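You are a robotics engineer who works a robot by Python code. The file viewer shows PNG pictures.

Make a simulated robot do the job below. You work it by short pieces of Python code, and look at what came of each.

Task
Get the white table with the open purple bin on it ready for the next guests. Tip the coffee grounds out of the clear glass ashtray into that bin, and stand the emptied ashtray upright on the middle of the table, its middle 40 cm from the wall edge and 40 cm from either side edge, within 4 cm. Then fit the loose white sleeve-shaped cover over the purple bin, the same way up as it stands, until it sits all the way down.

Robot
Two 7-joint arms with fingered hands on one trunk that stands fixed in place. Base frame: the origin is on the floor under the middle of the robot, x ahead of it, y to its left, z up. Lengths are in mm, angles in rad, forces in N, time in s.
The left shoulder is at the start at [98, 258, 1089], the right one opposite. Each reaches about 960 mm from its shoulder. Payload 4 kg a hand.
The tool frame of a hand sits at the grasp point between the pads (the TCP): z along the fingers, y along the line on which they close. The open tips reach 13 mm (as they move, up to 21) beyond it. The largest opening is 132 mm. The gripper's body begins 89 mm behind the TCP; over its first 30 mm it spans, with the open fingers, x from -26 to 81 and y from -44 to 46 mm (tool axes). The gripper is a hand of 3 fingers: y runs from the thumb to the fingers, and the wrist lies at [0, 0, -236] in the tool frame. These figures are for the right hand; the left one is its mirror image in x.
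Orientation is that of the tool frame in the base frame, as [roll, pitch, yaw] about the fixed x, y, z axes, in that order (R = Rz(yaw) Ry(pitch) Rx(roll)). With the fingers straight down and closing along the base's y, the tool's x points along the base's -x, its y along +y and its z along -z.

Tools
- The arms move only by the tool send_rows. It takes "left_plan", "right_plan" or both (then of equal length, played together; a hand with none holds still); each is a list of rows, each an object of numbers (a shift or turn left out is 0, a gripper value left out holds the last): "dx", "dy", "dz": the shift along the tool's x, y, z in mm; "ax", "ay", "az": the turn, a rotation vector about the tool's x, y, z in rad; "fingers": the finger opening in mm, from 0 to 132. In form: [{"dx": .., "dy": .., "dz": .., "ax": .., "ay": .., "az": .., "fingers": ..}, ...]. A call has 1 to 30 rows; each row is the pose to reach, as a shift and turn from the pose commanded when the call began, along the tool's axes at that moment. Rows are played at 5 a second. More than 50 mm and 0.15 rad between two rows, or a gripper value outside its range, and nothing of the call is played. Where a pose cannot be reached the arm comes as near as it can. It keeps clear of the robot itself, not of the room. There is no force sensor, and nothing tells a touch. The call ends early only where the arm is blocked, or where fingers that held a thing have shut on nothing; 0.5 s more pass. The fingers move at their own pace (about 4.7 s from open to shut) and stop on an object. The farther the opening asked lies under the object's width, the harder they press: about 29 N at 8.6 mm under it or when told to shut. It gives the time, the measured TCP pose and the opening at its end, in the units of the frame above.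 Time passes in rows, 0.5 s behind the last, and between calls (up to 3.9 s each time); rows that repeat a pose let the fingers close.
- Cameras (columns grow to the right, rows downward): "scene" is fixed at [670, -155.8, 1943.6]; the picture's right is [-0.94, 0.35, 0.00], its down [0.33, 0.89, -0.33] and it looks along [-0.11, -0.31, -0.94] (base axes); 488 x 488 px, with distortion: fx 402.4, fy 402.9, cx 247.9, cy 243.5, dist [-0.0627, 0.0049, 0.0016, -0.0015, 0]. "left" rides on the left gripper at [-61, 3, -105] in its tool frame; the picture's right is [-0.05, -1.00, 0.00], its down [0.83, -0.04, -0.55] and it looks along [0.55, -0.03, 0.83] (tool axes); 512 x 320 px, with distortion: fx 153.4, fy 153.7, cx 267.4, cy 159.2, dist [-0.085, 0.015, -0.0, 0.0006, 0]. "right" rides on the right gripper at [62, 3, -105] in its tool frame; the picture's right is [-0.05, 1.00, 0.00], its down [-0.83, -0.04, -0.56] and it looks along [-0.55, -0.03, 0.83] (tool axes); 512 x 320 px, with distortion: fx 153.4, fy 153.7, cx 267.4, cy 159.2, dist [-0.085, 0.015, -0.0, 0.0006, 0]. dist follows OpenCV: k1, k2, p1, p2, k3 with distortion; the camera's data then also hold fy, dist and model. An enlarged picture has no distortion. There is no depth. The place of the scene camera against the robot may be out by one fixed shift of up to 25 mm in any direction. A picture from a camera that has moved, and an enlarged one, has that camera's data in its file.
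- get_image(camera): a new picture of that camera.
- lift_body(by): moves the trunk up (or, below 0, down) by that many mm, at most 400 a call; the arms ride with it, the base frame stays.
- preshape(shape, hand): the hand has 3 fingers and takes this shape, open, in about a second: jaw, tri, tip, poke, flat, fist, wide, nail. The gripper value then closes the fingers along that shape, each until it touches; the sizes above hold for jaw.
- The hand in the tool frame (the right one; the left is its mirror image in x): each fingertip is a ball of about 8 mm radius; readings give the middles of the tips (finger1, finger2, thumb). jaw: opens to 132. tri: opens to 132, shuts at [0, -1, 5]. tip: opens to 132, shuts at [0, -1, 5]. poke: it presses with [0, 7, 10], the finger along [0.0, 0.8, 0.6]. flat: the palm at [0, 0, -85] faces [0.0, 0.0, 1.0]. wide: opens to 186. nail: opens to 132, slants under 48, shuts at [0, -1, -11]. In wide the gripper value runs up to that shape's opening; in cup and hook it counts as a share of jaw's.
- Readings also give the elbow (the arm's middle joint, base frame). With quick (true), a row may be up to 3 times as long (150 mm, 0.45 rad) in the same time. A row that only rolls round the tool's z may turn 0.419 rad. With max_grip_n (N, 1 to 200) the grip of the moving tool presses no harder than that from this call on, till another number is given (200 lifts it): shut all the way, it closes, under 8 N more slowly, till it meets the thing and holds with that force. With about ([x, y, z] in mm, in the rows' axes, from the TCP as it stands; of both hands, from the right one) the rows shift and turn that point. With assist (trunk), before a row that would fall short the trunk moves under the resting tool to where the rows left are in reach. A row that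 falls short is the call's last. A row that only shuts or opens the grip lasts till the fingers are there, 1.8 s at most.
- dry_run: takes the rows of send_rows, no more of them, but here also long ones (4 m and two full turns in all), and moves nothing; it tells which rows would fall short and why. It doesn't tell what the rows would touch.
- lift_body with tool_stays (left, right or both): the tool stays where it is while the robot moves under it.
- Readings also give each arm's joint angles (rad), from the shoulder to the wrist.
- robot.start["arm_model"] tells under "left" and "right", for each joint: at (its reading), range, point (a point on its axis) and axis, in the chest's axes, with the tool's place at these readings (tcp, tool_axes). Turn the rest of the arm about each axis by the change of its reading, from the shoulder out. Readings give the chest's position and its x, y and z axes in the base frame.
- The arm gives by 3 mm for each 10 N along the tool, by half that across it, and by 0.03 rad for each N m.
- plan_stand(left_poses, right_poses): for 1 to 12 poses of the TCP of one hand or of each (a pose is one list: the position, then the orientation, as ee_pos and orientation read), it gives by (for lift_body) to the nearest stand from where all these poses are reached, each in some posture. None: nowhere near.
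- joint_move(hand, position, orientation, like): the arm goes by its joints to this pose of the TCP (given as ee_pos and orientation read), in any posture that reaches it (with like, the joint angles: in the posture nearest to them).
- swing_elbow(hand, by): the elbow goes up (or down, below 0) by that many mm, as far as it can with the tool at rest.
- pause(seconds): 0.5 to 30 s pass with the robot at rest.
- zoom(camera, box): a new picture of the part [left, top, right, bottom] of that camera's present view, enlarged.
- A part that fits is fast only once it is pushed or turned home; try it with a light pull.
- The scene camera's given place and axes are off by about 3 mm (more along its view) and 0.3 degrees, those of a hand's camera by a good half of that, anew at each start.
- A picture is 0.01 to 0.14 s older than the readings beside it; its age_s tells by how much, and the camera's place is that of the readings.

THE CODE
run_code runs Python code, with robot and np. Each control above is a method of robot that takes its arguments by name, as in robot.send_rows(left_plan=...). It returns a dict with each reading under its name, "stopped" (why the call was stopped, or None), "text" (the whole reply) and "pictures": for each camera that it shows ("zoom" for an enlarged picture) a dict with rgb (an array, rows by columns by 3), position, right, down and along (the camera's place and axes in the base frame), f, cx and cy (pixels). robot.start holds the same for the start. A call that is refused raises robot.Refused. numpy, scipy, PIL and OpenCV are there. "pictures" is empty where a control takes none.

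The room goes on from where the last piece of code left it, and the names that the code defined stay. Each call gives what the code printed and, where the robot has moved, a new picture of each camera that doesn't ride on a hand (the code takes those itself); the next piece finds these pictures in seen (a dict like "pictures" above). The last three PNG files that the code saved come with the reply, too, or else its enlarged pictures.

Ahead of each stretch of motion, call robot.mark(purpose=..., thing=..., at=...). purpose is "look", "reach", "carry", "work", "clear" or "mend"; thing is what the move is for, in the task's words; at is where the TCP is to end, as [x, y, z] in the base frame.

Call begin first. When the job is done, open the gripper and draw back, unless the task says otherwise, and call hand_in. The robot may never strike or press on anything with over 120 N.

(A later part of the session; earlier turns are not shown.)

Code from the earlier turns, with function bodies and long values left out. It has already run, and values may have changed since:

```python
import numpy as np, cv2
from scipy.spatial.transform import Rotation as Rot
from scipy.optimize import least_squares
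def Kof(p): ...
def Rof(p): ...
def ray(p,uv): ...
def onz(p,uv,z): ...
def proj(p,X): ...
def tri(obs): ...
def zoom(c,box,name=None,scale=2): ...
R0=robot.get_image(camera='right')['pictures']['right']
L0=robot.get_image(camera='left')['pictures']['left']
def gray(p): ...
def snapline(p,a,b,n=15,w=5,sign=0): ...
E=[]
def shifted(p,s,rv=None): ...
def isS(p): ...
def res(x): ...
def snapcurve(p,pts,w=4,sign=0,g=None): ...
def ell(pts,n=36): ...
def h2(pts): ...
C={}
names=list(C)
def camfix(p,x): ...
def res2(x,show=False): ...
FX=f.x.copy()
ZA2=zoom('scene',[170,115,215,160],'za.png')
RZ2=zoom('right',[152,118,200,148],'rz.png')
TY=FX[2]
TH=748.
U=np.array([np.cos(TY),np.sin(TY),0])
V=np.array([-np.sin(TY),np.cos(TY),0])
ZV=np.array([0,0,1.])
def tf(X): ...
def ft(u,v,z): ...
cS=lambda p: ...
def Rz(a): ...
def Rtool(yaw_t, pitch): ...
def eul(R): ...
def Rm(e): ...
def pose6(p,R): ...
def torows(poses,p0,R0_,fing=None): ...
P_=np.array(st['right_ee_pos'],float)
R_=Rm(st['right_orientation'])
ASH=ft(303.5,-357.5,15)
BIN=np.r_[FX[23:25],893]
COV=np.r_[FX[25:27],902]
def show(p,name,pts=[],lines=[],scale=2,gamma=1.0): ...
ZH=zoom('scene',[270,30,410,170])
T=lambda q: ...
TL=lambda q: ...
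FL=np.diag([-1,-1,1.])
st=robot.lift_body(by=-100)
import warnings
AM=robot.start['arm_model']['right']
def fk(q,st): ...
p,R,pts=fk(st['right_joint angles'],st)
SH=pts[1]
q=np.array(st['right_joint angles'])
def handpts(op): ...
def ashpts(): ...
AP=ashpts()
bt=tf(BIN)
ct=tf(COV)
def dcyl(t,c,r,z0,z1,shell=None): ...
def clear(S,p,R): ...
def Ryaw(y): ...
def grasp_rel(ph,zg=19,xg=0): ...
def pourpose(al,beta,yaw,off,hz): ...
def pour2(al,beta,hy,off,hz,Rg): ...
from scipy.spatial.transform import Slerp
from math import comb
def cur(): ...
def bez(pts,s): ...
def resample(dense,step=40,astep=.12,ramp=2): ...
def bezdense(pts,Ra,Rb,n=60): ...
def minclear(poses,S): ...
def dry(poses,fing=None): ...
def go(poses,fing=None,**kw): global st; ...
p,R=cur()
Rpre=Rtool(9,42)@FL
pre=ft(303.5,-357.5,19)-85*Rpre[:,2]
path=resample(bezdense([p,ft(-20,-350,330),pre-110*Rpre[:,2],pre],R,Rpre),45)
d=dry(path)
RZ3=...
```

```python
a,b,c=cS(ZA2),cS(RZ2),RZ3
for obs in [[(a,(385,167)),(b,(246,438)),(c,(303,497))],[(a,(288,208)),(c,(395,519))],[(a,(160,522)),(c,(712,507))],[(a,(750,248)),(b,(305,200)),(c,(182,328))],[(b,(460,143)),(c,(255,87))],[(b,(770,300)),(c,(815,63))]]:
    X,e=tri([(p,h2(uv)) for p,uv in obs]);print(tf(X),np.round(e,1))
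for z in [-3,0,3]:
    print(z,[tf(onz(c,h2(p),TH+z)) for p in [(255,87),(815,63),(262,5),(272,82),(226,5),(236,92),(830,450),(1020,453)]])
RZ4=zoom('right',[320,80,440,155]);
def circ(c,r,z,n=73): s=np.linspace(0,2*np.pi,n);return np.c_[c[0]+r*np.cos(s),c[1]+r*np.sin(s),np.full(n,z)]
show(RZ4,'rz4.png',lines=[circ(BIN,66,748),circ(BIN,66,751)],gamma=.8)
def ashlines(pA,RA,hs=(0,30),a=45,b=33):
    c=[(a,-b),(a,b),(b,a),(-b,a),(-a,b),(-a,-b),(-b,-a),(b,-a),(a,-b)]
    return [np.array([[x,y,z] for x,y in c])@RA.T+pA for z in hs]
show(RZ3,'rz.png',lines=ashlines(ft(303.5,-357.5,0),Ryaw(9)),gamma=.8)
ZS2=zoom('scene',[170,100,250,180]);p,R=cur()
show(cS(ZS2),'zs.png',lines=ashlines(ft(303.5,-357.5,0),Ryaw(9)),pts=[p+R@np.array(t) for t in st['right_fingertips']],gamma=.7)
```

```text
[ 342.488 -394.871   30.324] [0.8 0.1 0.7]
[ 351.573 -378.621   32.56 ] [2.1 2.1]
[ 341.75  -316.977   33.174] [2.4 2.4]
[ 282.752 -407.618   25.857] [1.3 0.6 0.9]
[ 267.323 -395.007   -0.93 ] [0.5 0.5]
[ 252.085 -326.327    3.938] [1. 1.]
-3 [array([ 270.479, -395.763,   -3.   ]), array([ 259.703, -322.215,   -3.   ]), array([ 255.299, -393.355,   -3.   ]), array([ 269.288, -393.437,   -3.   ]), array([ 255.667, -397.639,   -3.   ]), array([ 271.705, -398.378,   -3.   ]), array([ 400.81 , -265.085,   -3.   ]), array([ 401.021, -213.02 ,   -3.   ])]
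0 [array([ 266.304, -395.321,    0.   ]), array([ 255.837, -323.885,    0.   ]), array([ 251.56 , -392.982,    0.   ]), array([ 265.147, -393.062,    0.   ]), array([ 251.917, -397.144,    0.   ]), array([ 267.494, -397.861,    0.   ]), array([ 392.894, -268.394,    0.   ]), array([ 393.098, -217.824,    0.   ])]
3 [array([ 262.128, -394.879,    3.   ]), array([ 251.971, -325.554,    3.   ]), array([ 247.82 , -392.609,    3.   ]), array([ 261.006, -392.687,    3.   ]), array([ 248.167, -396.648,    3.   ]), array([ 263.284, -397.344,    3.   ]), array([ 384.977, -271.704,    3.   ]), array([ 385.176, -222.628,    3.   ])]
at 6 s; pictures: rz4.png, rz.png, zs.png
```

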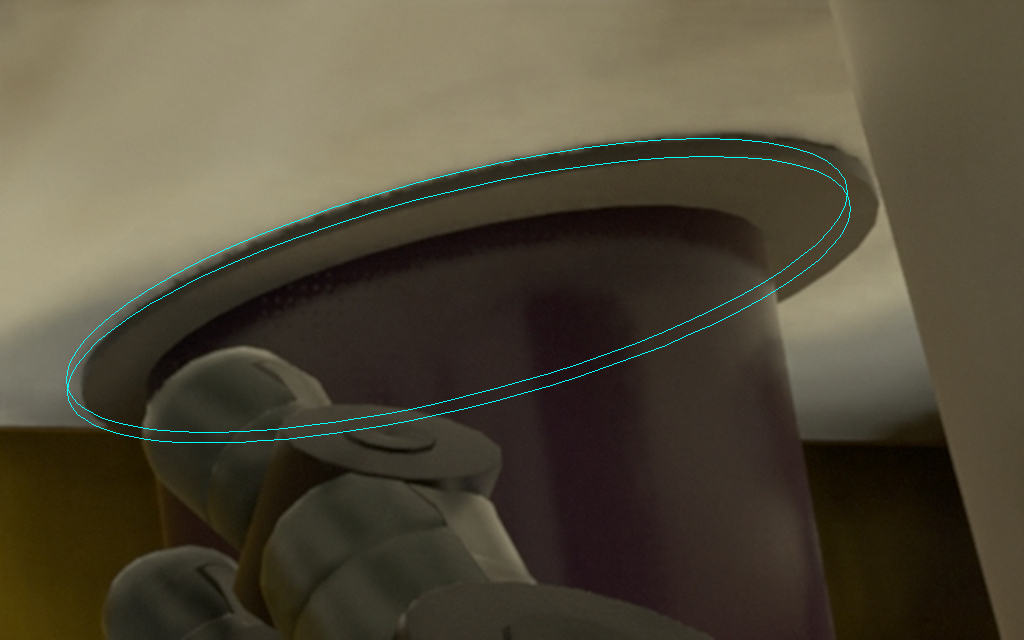

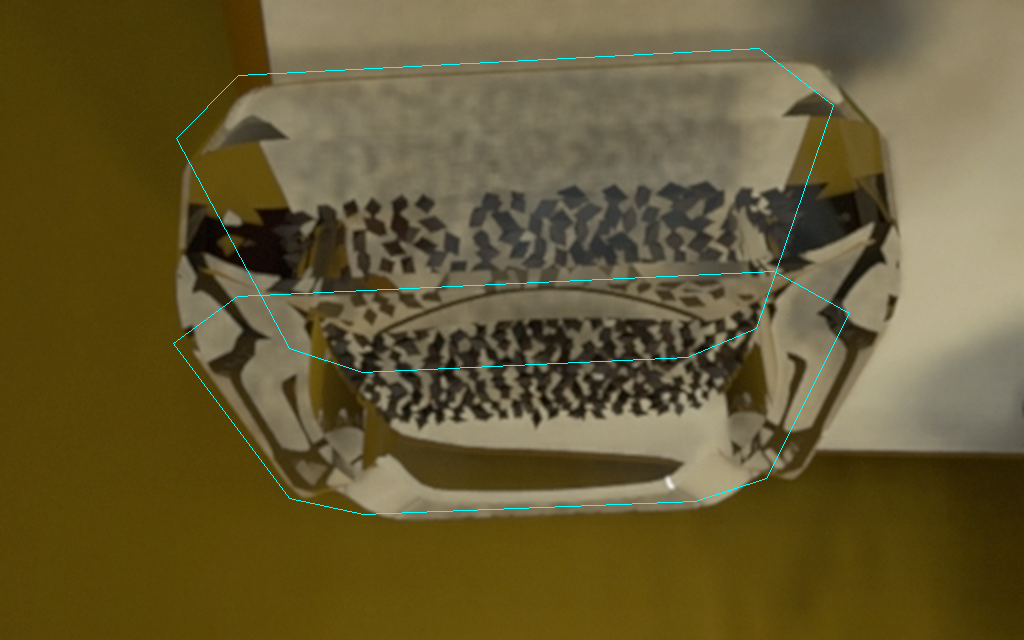

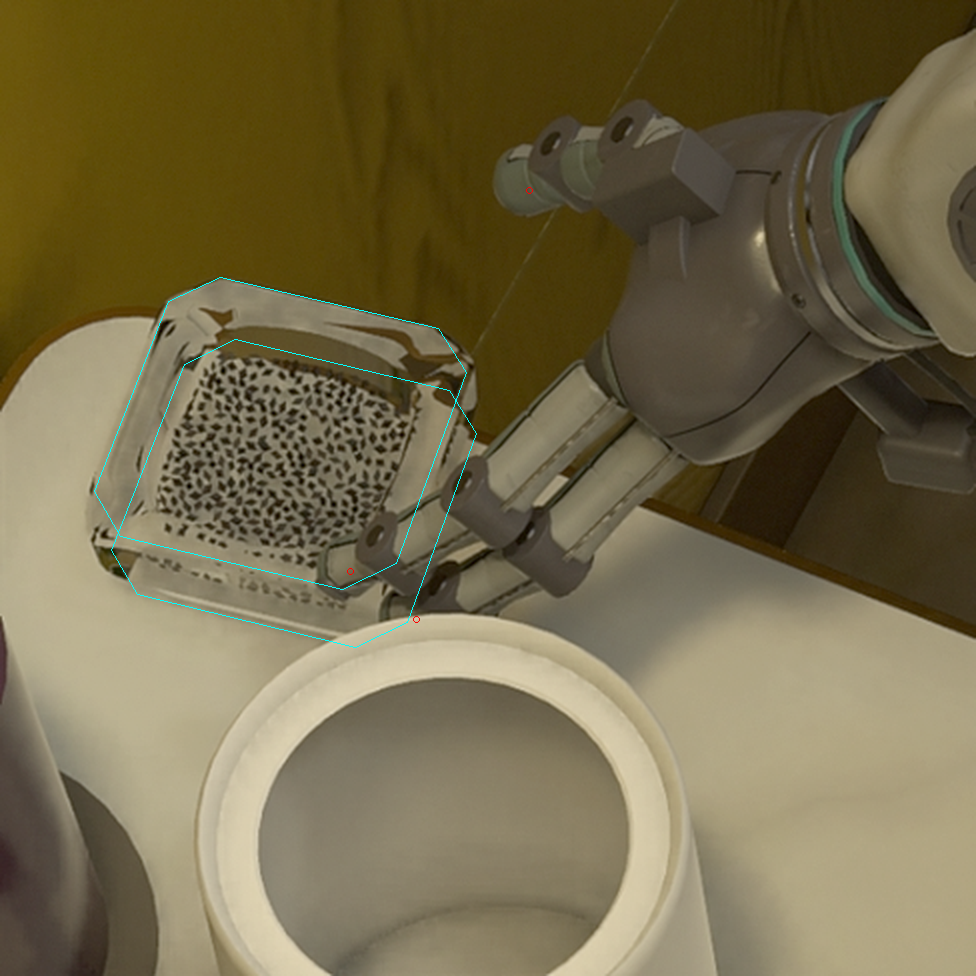

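```python
# block on the hand, in tool frame
def intool(pic,p,R):
    q=dict(pic);q['position']=R.T@(pic['position']-p)
    for k in['right','down','along']:q[k]=R.T@pic[k]
    return q
p,R=cur()
print('block',tri([(intool(cS(ZH),P_,R_),h2((268,440))),(intool(cS(ZS2),p,R),h2((702,172)))]))
# bin and cover in the close hand view
RZ5=zoom('right',[350,130,500,290]);
plate=h2([(95,345),(150,298),(250,243),(400,185),(560,145),(700,132),(800,137),(850,152)]);ptop=h2([(83,385),(100,425),(879,205),(860,245),(820,280),(782,301)])
wl=h2([(10,427),(90,428),(810,441),(900,442)])
def r3(x):
    r=[np.linalg.norm(onz(RZ4,uv,x[2])[:2]-x[:2])-x[4] for uv in plate]+[np.linalg.norm(onz(RZ4,uv,x[2]+x[3])[:2]-x[:2])-x[4] for uv in ptop]
    return np.r_[r,(x[4]-66)/.4,(x[3]-3)/.5,(x[:2]-BIN[:2])/4]
f=least_squares(r3,[*BIN[:2],748,3,66]);print(f.x,tf(f.x[:3]),f.fun.round(1))
show(RZ5,'rz5.png',lines=[circ(f.x,50.3,893),circ(f.x,50,751),circ(COV,65.7,747.5),circ(COV,60.6,902)],gamma=.7)
```

```text
block (array([ -26.818,  -13.725, -116.89 ]), [np.float64(0.7264992959643438), np.float64(0.7264992959642578)])
[ 724.937 -860.285  748.882    3.491   66.038] [ 326.505 -179.714    0.882] [-0.6 -0.8 -0.2  1.   1.4 -0.  -0.5 -0.5 -0.4  0.8 -0.5 -0.2  0.6  0.1  0.1  1.  -0.4  0.8]
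at 6 s; pictures: rz5.png
```

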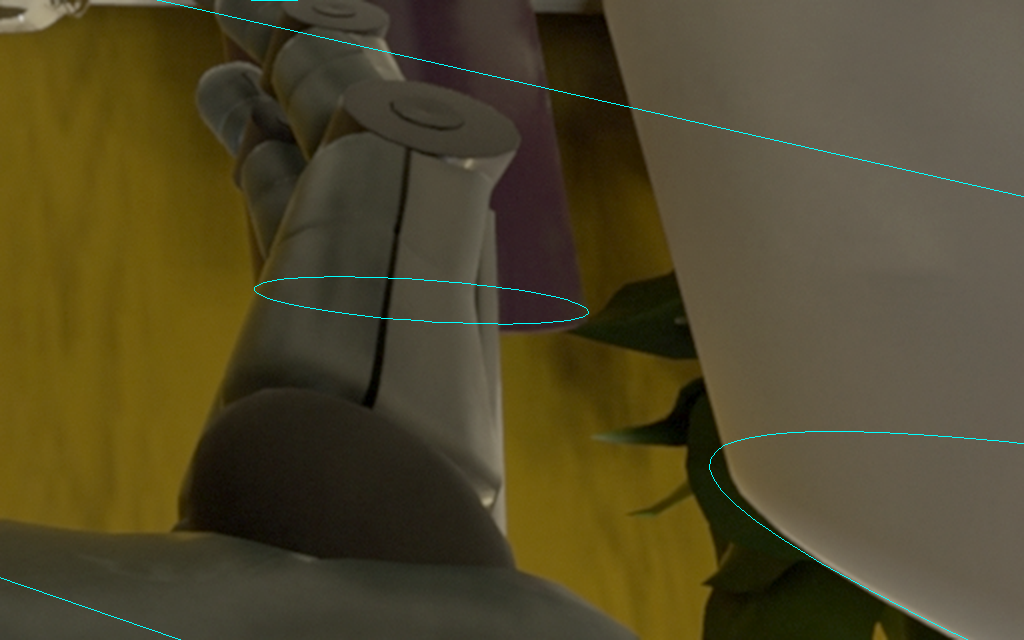

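```python
E+= [(RZ3,1,h2([(262,5),(267,45),(272,82)])),(RZ3,0,h2([(830,450),(920,451.5),(1020,453)])),(RZ4,0,wl)]
C['plate'].append((RZ4,ptop));C['binrim'].append((RZ5,h2([(505,331),(540,331),(570,327)])))
def fixall(p,cam):
    if isS(p): return shifted(p,cam[0:3],cam[3:6])
    if np.linalg.norm(p['position']-L0['position'])<1: return shifted(p,cam[12:15],cam[15:18])
    M=Rof(p).T;q=shifted(p,M@cam[6:9],M@cam[9:12])
    if np.linalg.norm(p['position']-R0['position'])<1: q=shifted(q,np.zeros(3),cam[18:21])
    return q
def raycirc(q,uv,c,r,z):
    v=ray(q,uv);P=circ(c,r,z,721)-q['position'];d=np.linalg.norm(np.cross(P,v),axis=1);i=d[:-1].argmin();t=P[i+1]-P[i];n=np.cross(t,v);return P[i]@n/np.linalg.norm(n)
def raycone(q,uv,c,r0,z0,r1,z1):
    v=ray(q,uv);o=q['position'];s=(np.array(c)-o[:2])@v[:2]/(v[:2]@v[:2]);X=o+s*v
    return np.linalg.norm(X[:2]-c)-(r0+(r1-r0)*(X[2]-z0)/(z1-z0))
def res4(x,show=False):
    cx,cy,yaw,h,W=x[:5];cam=x[5:26];bx,by,vx,vy=x[26:30];r=[];D=dict(zip(names,x[30:].reshape(-1,2)))
    for p,e,pts in E:
        q=fixall(p,cam);a=yaw-e*np.pi/2;n=np.array([np.cos(a),np.sin(a)])
        for uv in pts:
            X=onz(q,uv,h);r.append(((X[:2]-[cx,cy])@n-W/2)/(2.5 if len(pts)>4 else .7))
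    for k in names:
        z,rad=D[k];c=[bx,by] if k in('binrim','plate') else [vx,vy]
        if k=='plate': r.append((z-h-3.3)/.5)
        if k=='covbot': r.append((z-h)/.5)
        for p,pts in C[k]:
            q=fixall(p,cam);rr=[raycirc(q,uv,c,rad,z) for uv in pts[::(3 if len(pts)>20 else 1)]]
            if show: print(k,np.round(rr,1))
            r+=list(np.array(rr)/.6)
    q=fixall(RZ4,cam);r+=[raycirc(q,uv,[bx,by],D['plate'][1],h)/.5 for uv in plate]
    q=fixall(RZ5,cam);rr=[raycone(q,uv,[vx,vy],D['covbot'][1],h,D['covtop'][1]+.5,D['covtop'][0])/1. for uv in h2([(603,5),(665,240),(730,470)])]+[raycone(q,h2((581,310)),[bx,by],D['binrim'][1],0,D['binrim'][1],1)/.5]
    if show:print(rr)
    return np.r_[r,rr,cam/np.repeat([12,.005,2,.003,2,.004,.002],3)]
f=least_squares(res4,np.r_[FX[:23],0,0,0,FX[23:]],loss='soft_l1',x_scale='jac',max_nfev=15,diff_step=None)
print(f.x[:5],f.x[5:26].reshape(-1,3),f.x[26:30],dict(zip(names,f.x[30:].reshape(-1,2))));res4(f.x,True)
print(np.sqrt(np.diag(np.linalg.inv(f.jac.T@f.jac))))
F2=f.x.copy();cS=lambda p:fixall(p,F2[5:26])
a,b,c=cS(ZA2),cS(RZ2),cS(RZ3)
for obs in [[(a,(385,167)),(b,(246,438)),(c,(303,497))],[(a,(288,208)),(c,(395,519))],[(a,(160,522)),(c,(712,507))],[(a,(750,248)),(b,(305,200)),(c,(182,328))],[(b,(460,143)),(c,(255,87))],[(b,(770,300)),(c,(815,63))]]:
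    X,e=tri([(p,h2(uv)) for p,uv in obs]);print(tf(X),np.round(e,1))
print([tf(onz(c,h2(p),F2[3])) for p in [(255,87),(815,63)]],[tf(onz(c,h2(p),F2[3]+31)) for p in [(303,497),(797,477),(395,519),(712,507)]])
```

```text
[ 620.156 -501.808   -0.779  750.585  788.394] [[ 9.766  4.349  8.421]
 [-0.    -0.003  0.001]
 [ 1.104  2.496  0.617]
 [-0.002  0.001 -0.004]
 [-0.608 -2.238 -0.593]
 [-0.004  0.002 -0.   ]
 [ 0.    -0.     0.001]] [ 727.007 -859.899  592.59  -758.811] {'hole': array([899.022,  45.791]), 'binrim': array([897.511,  49.725]), 'plate': array([754.012,  65.598]), 'covbot': array([750.933,  65.024]), 'covtop': array([906.157,  60.173])}
hole [ 0.  -0.  -0.1  0.1  0.1  0.2  0.2  0.2  0.2  0.1  0.1  0.1]
hole [-0.2 -0.3 -0.2  0.1 -0.  -0.1 -0.2 -0.1 -0.1 -0.1 -0.  -0.2]
binrim [-0.1  0.3 -0.1  0.3  0.5  0.2 -0.1 -0.3 -0.2 -0.5 -0.2  0.4  0.1 -0.  -0.5 -0.5]
binrim [-0.8  0.1  0.3  0.7  0.8  0.3  0.3 -0.   1.  -0.4]
binrim [ 0.  -0.2 -0.1]
plate [ 0.2 -0.1 -0.5 -0.5 -0.2  0.1  0.1  0.3  0.2  0.2  0.2]
plate [ 0.2 -0.2 -0.6]
plate [ 0.1 -0.  -0.9 -0.3 -0. ]
plate [0.1 0.6 0.1 0.1]
plate [ 0.3  1.6 -0.2  0.1  0.5  0.2]
covbot [ 0.8 -2.2  0.1  0.9  0.  -0.1  1.9  0.5]
covbot [-0.3  0.7  0.7  0.3 -1.3 -1.5 -0.2]
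covbot [-1.  -0.4  0.3  0.1 -0.7 -0.4]
covtop [ 0.1  0.6 -0.  -0.4 -0.4 -0.9 -1.   0.   1.5]
covtop [-0.7  0.5  1.1  0.2  0.7 -0.4  0.1]
[np.float64(0.07255480684357707), np.float64(-0.09018564128933093), np.float64(-0.7001500535053253), np.float64(-1.1242876757580973)]
[1.379 1.89  0.002 2.058 1.62  2.818 3.735 2.25  0.002 0.002 0.002 1.797 1.944 1.14  0.002 0.002 0.001 1.787 2.625 1.789 0.002 0.002 0.002 0.002
 0.002 0.002 1.251 1.755 1.135 1.712 2.215 0.178 1.986 0.203 2.119 0.199 2.144 0.374 2.236 0.378]
[ 341.579 -391.851   33.624] [0.5 1.5 1.2]
[ 350.577 -376.537   35.472] [0.9 0.9]
[ 341.274 -315.346   35.628] [1.3 1.3]
[ 282.082 -404.548   29.294] [0.6 1.5 1. ]
[ 269.155 -392.769    0.824] [1.9 1.9]
[ 255.612 -323.608    3.669] [0.1 0.1]
[array([ 267.822, -394.426,    2.585]), array([ 256.859, -322.976,    2.585])] [array([ 341.6  , -393.03 ,   33.585]), array([ 326.279, -302.266,   33.585]), array([ 354.926, -375.731,   33.585]), array([ 344.76 , -313.169,   33.585])]
at 6 s; pictures: none, as the robot has not moved
```

```python
TH=750.;MID=np.r_[F2[:2],750.]
BIN=np.array([727,-860,897.]);COV=np.array([592.5,-759,906.]);bt=tf(BIN);ct=tf(COV);print(bt,ct)
ASH0=ft(302.3,-352.8,0)
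def handpts(op):
    S=[];h=op/2+8
    for x,sg in [(12,1),(-12,1),(0,-1)]:
        for a,b,r in [((x,sg*28,-85),(x,sg*(h*.6+22),-40),13),((x,sg*(h*.6+22),-40),(x,sg*h,-8),11)]:
            for s in np.linspace(0,1,6): S.append(np.r_[np.array(a)*(1-s)+np.array(b)*s,r])
        S.append([x,sg*h,5,8])
    for x in(-14,14):
        for y in(-32,0,32):
            for z in(-99,-124):S.append([x,y,z,15])
    S+= [[64,3,-112,20],[45,3,-115,14],[0,0,-150,38],[0,0,-180,45],[0,0,-210,52],[0,0,-240,55]]
    return np.array(S,float)
AP[:,:2]*=47.5/np.abs(AP[:,:2]).max();AP[:,2]*=31/AP[:,2].max()
def clear(S,p,R):
    t=tf(S[:,:3]@R.T+p);r=S[:,3]
    pl=np.minimum(dcyl(t,np.array([265,65]),152,80,265),dcyl(t,np.array([275,65]),125,80,335))
    return dict(bin=(dcyl(t,bt,50,0,147,3.5)-r).min(),cov=(dcyl(t,ct,63,0,156)-r).min(),wall=(403-t[:,0]-r).min(),plant=(pl-r).min(),table=(t[:,2]-r).min())
HP=handpts(95)
ALS=np.array([0,15,30,45,60,75,90,105,120,135.])
def pp(al,x):
    beta,yaw,du,dv,hz=x
    pA,RA=pourpose(al,beta,yaw,0,hz);return pA+du*U+dv*V,RA
def optpour(ph,sg,xg=-11.5):
    g,Rg=grasp_rel(ph,22,xg)
    x0=[]
    for al in ALS:
        d=pour2(al,45*sg,35 if sg<0 else 5,0,0,Rg)[2];x0.append([45*sg,d-45*sg,-10,0,25])
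    def r(x,show=False):
        x=x.reshape(-1,5);o=[]
        for al,xi in zip(ALS,x):
            pA,RA=pp(al,xi);p=pA+RA@g;R=RA@Rg;w=p-236*R[:,2]
            c1=clear(HP,p,R);c2=clear(AP[::2],pA,RA);c={k:min(c1[k],c2[k]) for k in c1};rc=np.linalg.norm(w-SH)
            k=np.interp(al,[0,30,60,120,135],[.15,.25,1,1,.8])
            o+=[k*(xi[0]-45*sg)/3,k*xi[2]/5,k*xi[3]/5,k*xi[4]/15,max(0,rc-703),max(0,10-c['bin']),max(0,18-c['cov']),max(0,22-c['wall']),max(0,15-c['plant'])]
            if show: print(al,xi.round(),'reach %.0f'%rc,'pitch %.0f'%np.degrees(np.arcsin(-R[2,2])),'hy %.0f'%np.degrees(np.arctan2(R[:,2]@V,R[:,2]@U)),{k:round(v) for k,v in c.items()})
        return np.r_[o,(np.diff(x,2,axis=0)/[2,3,3,3,3]).ravel(),np.diff(x[:,1])/25]
    f=least_squares(r,np.array(x0,float).ravel(),max_nfev=30);print(ph,sg,f.cost);r(f.x,True);return f.x.reshape(-1,5)
SOL={(ph,sg):optpour(ph,sg) for ph in(45,) for sg in(-1,1)}
```

```text
[ 327.772 -178.061  147.   ] [ 161.111 -200.76   156.   ]
45 -1 40.32607234031099
0.0 [-60.   8.   3. -55.  44.] reach 641 pitch 45 hy 8 {'bin': 16, 'cov': 25, 'wall': 55, 'plant': 38, 'table': 163}
15.0 [-58.  -5.  -0. -44.  34.] reach 671 pitch 51 hy 10 {'bin': 10, 'cov': 27, 'wall': 49, 'plant': 19, 'table': 153}
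30.0 [-57. -19.  -4. -33.  24.] reach 694 pitch 54 hy 16 {'bin': 10, 'cov': 35, 'wall': 35, 'plant': 14, 'table': 144}
45.0 [-55. -31.  -8. -20.  15.] reach 703 pitch 52 hy 24 {'bin': 10, 'cov': 41, 'wall': 25, 'plant': 15, 'table': 139}
60.0 [-52. -41. -10.  -9.   9.] reach 703 pitch 47 hy 32 {'bin': 10, 'cov': 40, 'wall': 22, 'plant': 23, 'table': 138}
75.0 [-48. -49. -11.  -2.   7.] reach 703 pitch 40 hy 40 {'bin': 11, 'cov': 39, 'wall': 22, 'plant': 41, 'table': 142}
90.0 [-45. -56. -11.   1.   9.] reach 695 pitch 30 hy 44 {'bin': 15, 'cov': 38, 'wall': 21, 'plant': 51, 'table': 152}
105.0 [-44. -63.  -8.   2.  15.] reach 674 pitch 18 hy 42 {'bin': 23, 'cov': 37, 'wall': 22, 'plant': 58, 'table': 159}
120.0 [-43. -71.  -4.   1.  24.] reach 650 pitch 5 hy 37 {'bin': 38, 'cov': 36, 'wall': 24, 'plant': 66, 'table': 170}
135.0 [-41. -79.   0.   1.  35.] reach 630 pitch -7 hy 32 {'bin': 47, 'cov': 18, 'wall': 30, 'plant': 69, 'table': 146}
45 1 33.68671816196563
0.0 [57. 10. -8.  7. 38.] reach 648 pitch 45 hy 10 {'bin': 10, 'cov': 21, 'wall': 51, 'plant': 72, 'table': 157}
15.0 [56. 18. -9.  6. 32.] reach 675 pitch 52 hy 3 {'bin': 10, 'cov': 23, 'wall': 43, 'plant': 75, 'table': 151}
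30.0 [ 54.  26. -10.   4.  25.] reach 695 pitch 55 hy -9 {'bin': 10, 'cov': 31, 'wall': 34, 'plant': 75, 'table': 146}
45.0 [ 52.  35. -11.   2.  19.] reach 703 pitch 54 hy -22 {'bin': 10, 'cov': 33, 'wall': 28, 'plant': 72, 'table': 143}
60.0 [ 50.  44. -12.   1.  15.] reach 703 pitch 49 hy -32 {'bin': 11, 'cov': 36, 'wall': 24, 'plant': 53, 'table': 144}
75.0 [ 47.  55. -14.   0.  14.] reach 690 pitch 41 hy -36 {'bin': 14, 'cov': 40, 'wall': 21, 'plant': 23, 'table': 149}
90.0 [ 45.  68. -12.  -1.  16.] reach 656 pitch 30 hy -31 {'bin': 20, 'cov': 40, 'wall': 21, 'plant': 20, 'table': 159}
105.0 [45. 82. -8. -2. 23.] reach 611 pitch 18 hy -22 {'bin': 31, 'cov': 37, 'wall': 27, 'plant': 15, 'table': 167}
120.0 [43. 95. -5. -2. 33.] reach 574 pitch 5 hy -13 {'bin': 39, 'cov': 36, 'wall': 40, 'plant': 18, 'table': 179}
135.0 [ 40. 108.  -3.  -3.  45.] reach 555 pitch -7 hy -4 {'bin': 47, 'cov': 18, 'wall': 57, 'plant': 15, 'table': 158}
at 6 s; pictures: none, as the robot has not moved
```

```python
g,Rg=grasp_rel(45,22,-11.5);RA0=Ryaw(9)
pg=ASH0+RA0@g;Rgr=RA0@Rg
p,R=cur();path=resample(bezdense([p,pg-25*Rgr[:,2],pg],R,Rgr),22)
print(len(path),minclear(path,handpts(117)));d=dry(path);print(d)
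if d.startswith('every'):
    robot.mark(purpose='reach',thing='clear glass ashtray',at=[float(v) for v in pg])
    go(path,110)
    R3=robot.get_image(camera='right')['pictures']['right']
    RZ6=zoom('right',[157,60,377,197]);show(cS(RZ6),'rz.png',gamma=.8,lines=ashlines(ASH0,RA0,(0,31),47,34))
    ZS3=zoom('scene',[165,105,235,175]);p,R=cur()
    show(cS(ZS3),'zs.png',pts=[p+R@np.array(t) for t in st['right_fingertips']],gamma=.7)
    print([RA0.T@(p+R@np.array(t)-ASH0) for t in st['right_fingertips']])
```

```text
6 {'bin': np.float64(56.6), 'cov': np.float64(39.7), 'wall': np.float64(90.2), 'plant': np.float64(195.2), 'table': np.float64(2.0)}
every row is in reach
stopped None t 7.5 tcp [ 290.447 -354.973   20.   ] err [-0.495 -0.374 -2.   ] rerr [-0.007 -0.002  0.006] open 108.4
[1.351, 1.639, -1.119, 0.78, -1.1, 0.688, 1.189] [[11.9, 62.8, 4.3], [-12.1, 63.4, 5.3], [0.2, -64.0, 4.0]] elbow [-255.139 -386.171  217.   ] chest [124.2, -3.1, 975.0]
[array([-17.428,  62.613,   9.139]), array([ 0.222, 63.064, 25.437]), array([ -9.329, -64.259,  16.421])]
at 8 s; pictures: scene, rz.png, zs.png
```

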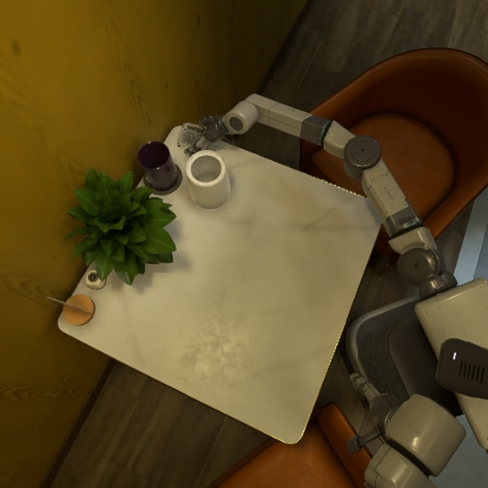

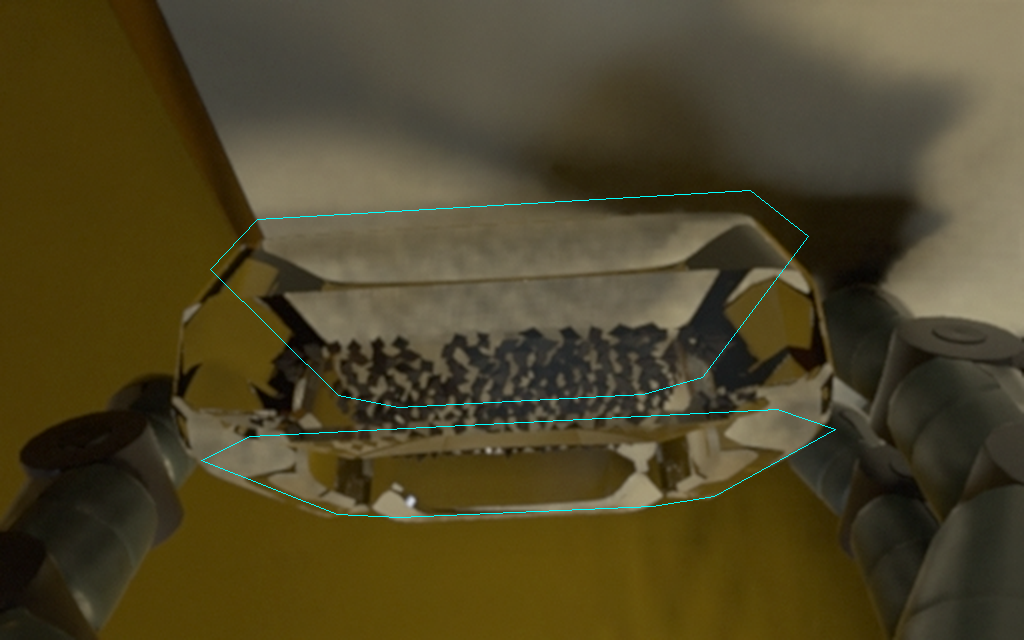

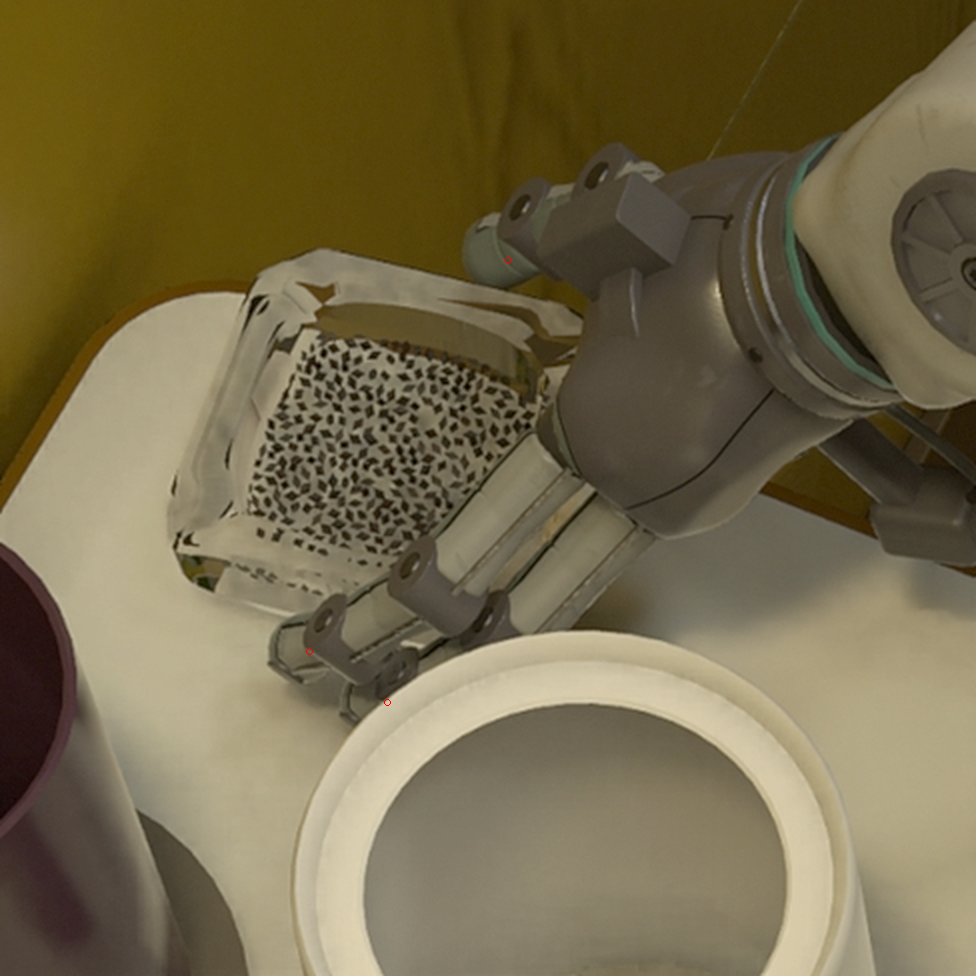

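```python
p,R=cur()
go([(p+[0,0,1.],R)]*5,0)
RZ7=zoom('right',[157,60,377,197]);show(cS(RZ7),'rz.png',gamma=.8,lines=ashlines(ASH0,RA0,(0,31),47,34))
p,R=cur();print([RA0.T@(p+R@np.array(t)-ASH0) for t in st['right_fingertips']])
g=RA0.T@(p-ASH0);Rg=RA0.T@R;print(g)
def tool(pA,RA): return pA+RA@g,RA@Rg
for sg in(1,-1):
    X=SOL[(45,sg)]
    ps=[tool(ASH0+[0,0,80]-15*U,RA0),tool(ASH0+[0,0,190]-30*U,RA0)]+[tool(*pp(al,x)) for al,x in zip(ALS,X)]
    print(sg,dry(ps))
```

```text
stopped None t 9.9 tcp [ 291.717 -355.405   20.4  ] err [ 1.27  -0.432 -0.6  ] rerr [-0.001 -0.     0.001] open 82.5
[1.353, 1.634, -1.114, 0.773, -1.103, 0.691, 1.189] [[11.5, 49.5, 4.7], [-11.8, 51.1, 4.8], [-0.6, -51.1, 4.5]] elbow [-253.784 -384.128  213.8  ] chest [124.2, -3.1, 975.0]
[array([-15.641,  48.707,   9.482]), array([ 0.878, 50.123, 25.931]), array([ -7.258, -51.984,  17.086])]
[-10.86   -0.917  20.4  ]
1 every row is in reach
-1 every row is in reach
at 10 s; pictures: scene, rz.png
```

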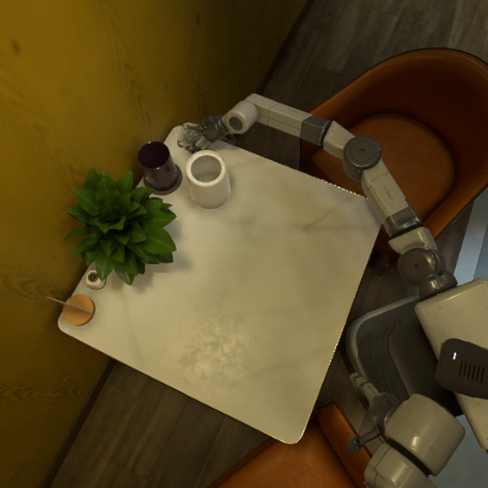

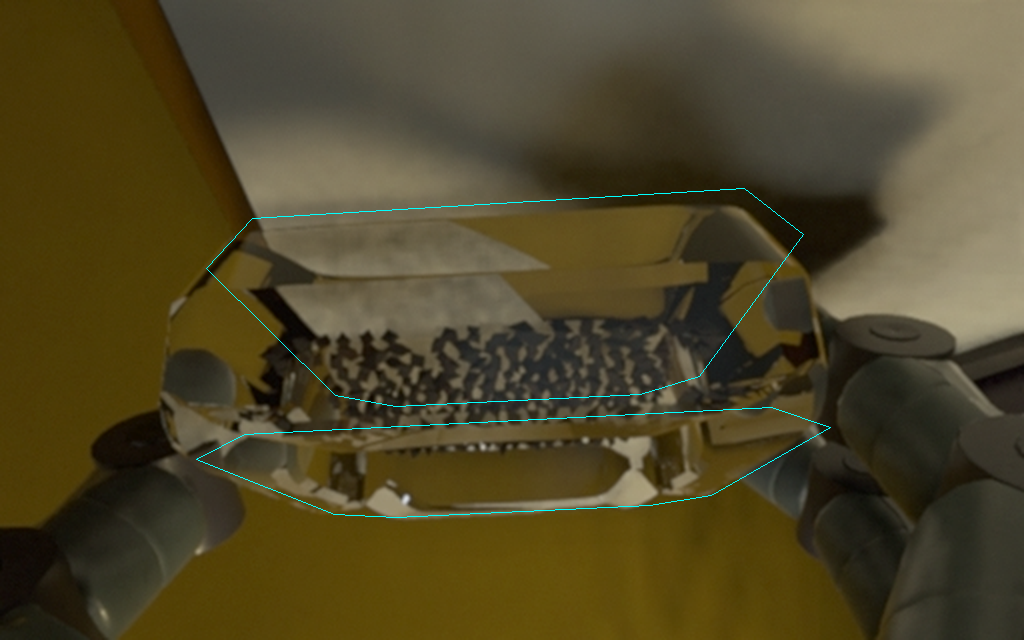

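```python
X=SOL[(45,1)];g[1]=0
p,R=cur();p0,R0p=tool(*pp(0,X[0]))
robot.mark(purpose='carry',thing='clear glass ashtray',at=[float(v) for v in p0])
path=resample(bezdense([p,p+[0,0,20],p+[0,0,45]-5*U+8*V],R,R),15)
go(path)
RZ8=zoom('right',[157,60,377,197]);p,R=cur()
def ashpose():
    p,R=cur();RA=R@Rg.T;return p-RA@g,RA
show(cS(RZ8),'rz.png',gamma=.8,lines=ashlines(*ashpose(),(0,31),47,34))
ZS3=zoom('scene',[160,100,230,170]);show(cS(ZS3),'zs.png',gamma=.7,lines=ashlines(*ashpose(),(0,31),47,34))
```

```text
stopped None t 12.3 tcp [ 284.281 -345.461   68.1  ] err [-2.436  1.944  2.7  ] rerr [ 0.001  0.001 -0.003] open 82.5
[1.391, 1.672, -0.997, 0.833, -1.278, 0.794, 1.29] [[11.5, 49.5, 4.7], [-11.8, 51.1, 4.8], [-0.6, -51.1, 4.5]] elbow [-256.934 -390.615  227.2  ] chest [124.6, -3.1, 974.8]
at 12 s; pictures: scene, rz.png, zs.png
```

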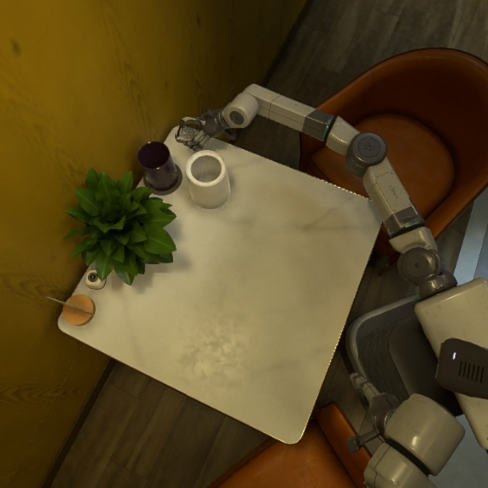

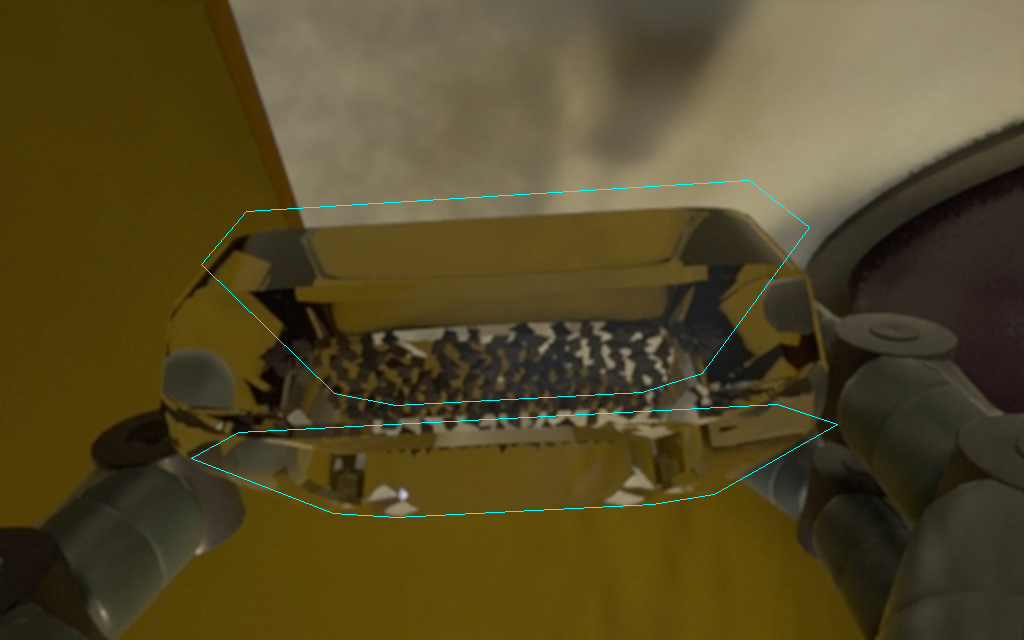

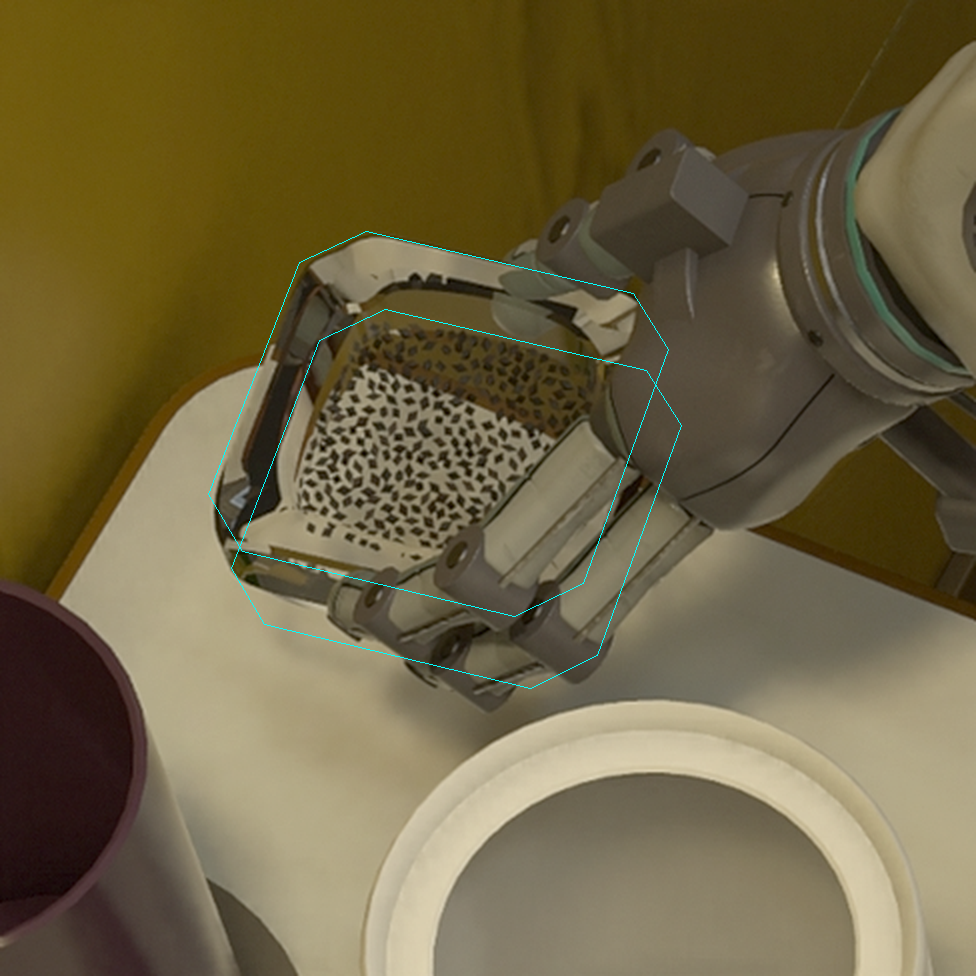

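```python
from scipy.interpolate import CubicSpline
XS=CubicSpline(ALS,X)
def ashof(p,R): RA=R@Rg.T;return p-RA@g,RA
def check(path):
    print(len(path),'hand',minclear(path,HP),'\n ash',minclear([ashof(*q) for q in path],AP));d=dry(path);print(d);return d.startswith('every')
def pourpath(a0,a1,astep=.1):
    return resample([tool(*pp(a,XS(a))) for a in np.linspace(a0,a1,60)],20,astep,ramp=1)
def lookpour():
    global ZSp,RZp
    ZSp=zoom('scene',[120,115,200,195]);show(cS(ZSp),'zs.png',gamma=.65)
    RZp=zoom('right',[157,50,417,212]);show(cS(RZp),'rz.png',gamma=.7,lines=[circ(BIN,50,897)])
p,R=cur()
path=resample(bezdense([p,p+[0,0,110],p0+[0,0,15]-95*V,p0],R,R0p),28)
if check(path):
    go(path)
    if not st['stopped']:
        path=pourpath(0,48)
        if check(path):
            robot.mark(purpose='work',thing='coffee grounds',at=[float(v) for v in path[-1][0]])
            go(path)
    lookpour()
```

```text
10 hand {'bin': np.float64(11.9), 'cov': np.float64(33.3), 'wall': np.float64(94.2), 'plant': np.float64(71.9), 'table': np.float64(57.2)} 
 ash {'bin': np.float64(10.3), 'cov': np.float64(21.0), 'wall': np.float64(51.3), 'plant': np.float64(89.4), 'table': np.float64(56.1)}
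every row is in reach
stopped None t 14.6 tcp [ 288.905 -221.672  174.4  ] err [ 1.259  2.661 -3.276] rerr [ 0.011 -0.002 -0.   ] open 82.4
[1.672, 1.443, -0.658, 0.925, -1.957, 1.183, 1.564] [[11.5, 49.5, 4.7], [-11.8, 51.1, 4.8], [-0.6, -51.1, 4.5]] elbow [-220.236 -343.244  211.6  ] chest [125.2, -2.9, 975.5]
11 hand {'bin': np.float64(11.7), 'cov': np.float64(31.7), 'wall': np.float64(52.3), 'plant': np.float64(69.4), 'table': np.float64(157.3)} 
 ash {'bin': np.float64(9.3), 'cov': np.float64(20.8), 'wall': np.float64(26.9), 'plant': np.float64(88.8), 'table': np.float64(142.9)}
every row is in reach
stopped None t 18.2 tcp [ 306.359 -223.543  208.9  ] err [-0.137 -0.25   2.152] rerr [-0.005 -0.003 -0.001] open 82.5
[2.292, 1.08, -1.005, 0.501, -2.532, 1.452, 0.698] [[11.5, 49.5, 4.7], [-11.8, 51.1, 4.8], [-0.6, -51.1, 4.5]] elbow [-178.01  -234.174  273.1  ] chest [126.1, -3.3, 973.6]
at 18 s; pictures: scene, zs.png, rz.png
```

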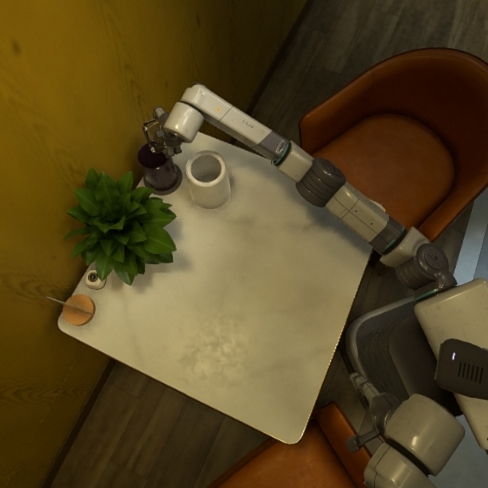

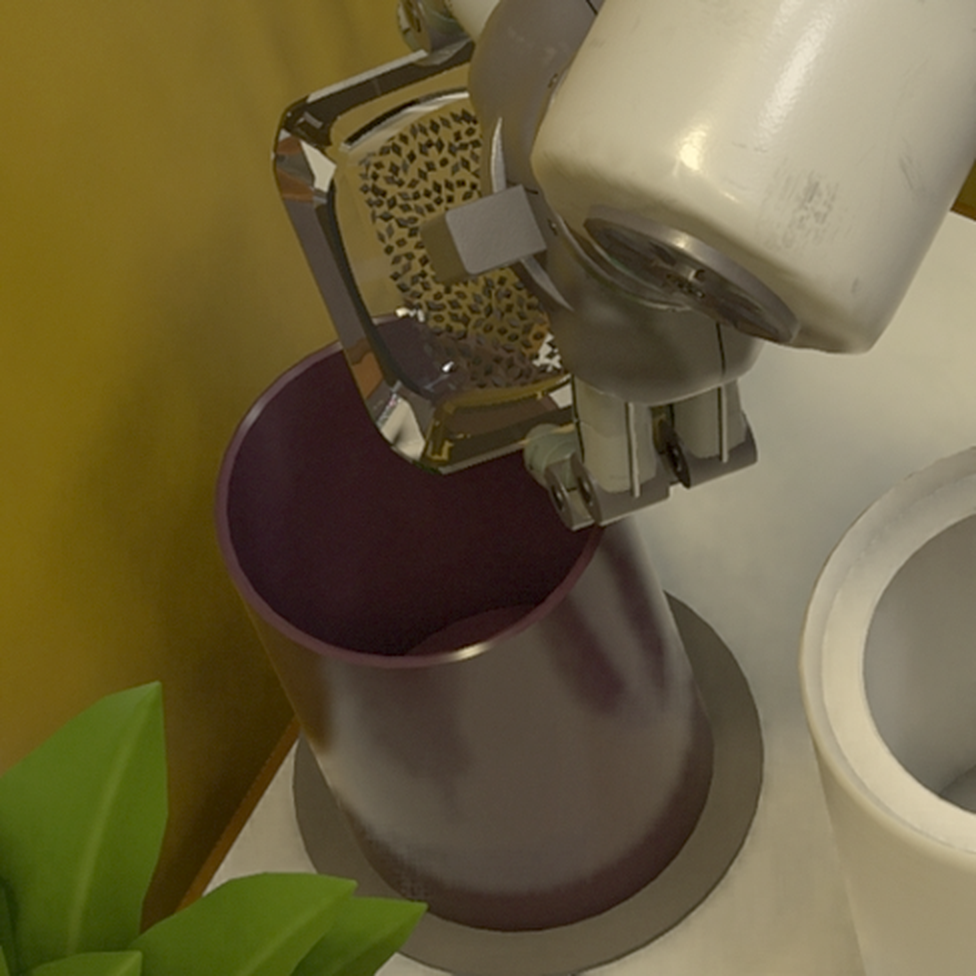

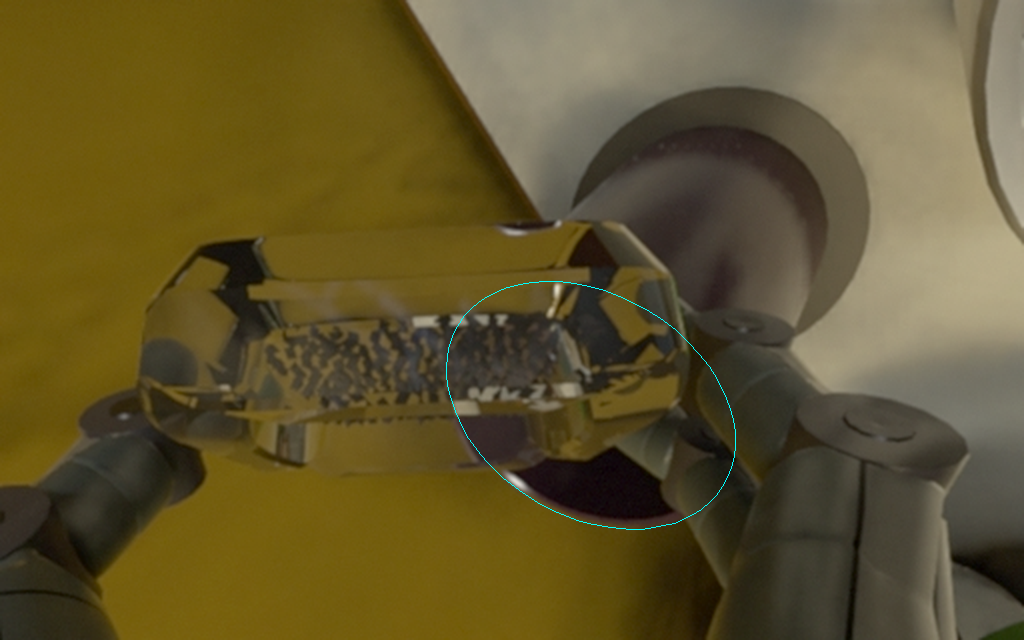

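```python
path=pourpath(48,80,.06)
if check(path):
    robot.mark(purpose='work',thing='coffee grounds',at=[float(v) for v in path[-1][0]])
    go(path)
lookpour()
```

```text
12 hand {'bin': np.float64(17.1), 'cov': np.float64(33.4), 'wall': np.float64(41.4), 'plant': np.float64(18.9), 'table': np.float64(161.2)} 
 ash {'bin': np.float64(9.6), 'cov': np.float64(41.6), 'wall': np.float64(20.7), 'plant': np.float64(89.2), 'table': np.float64(142.9)}
every row is in reach
stopped None t 21.5 tcp [ 310.881 -200.376  221.8  ] err [-0.424 -2.142 -0.621] rerr [-0.001 -0.001 -0.004] open 82.5
[2.279, 1.114, -1.241, 0.761, -2.642, 1.438, 0.396] [[11.5, 49.5, 4.7], [-11.8, 51.1, 4.8], [-0.6, -51.1, 4.5]] elbow [-176.48  -238.567  259.8  ] chest [126.3, -2.6, 972.5]
at 22 s; pictures: scene, zs.png, rz.png
```

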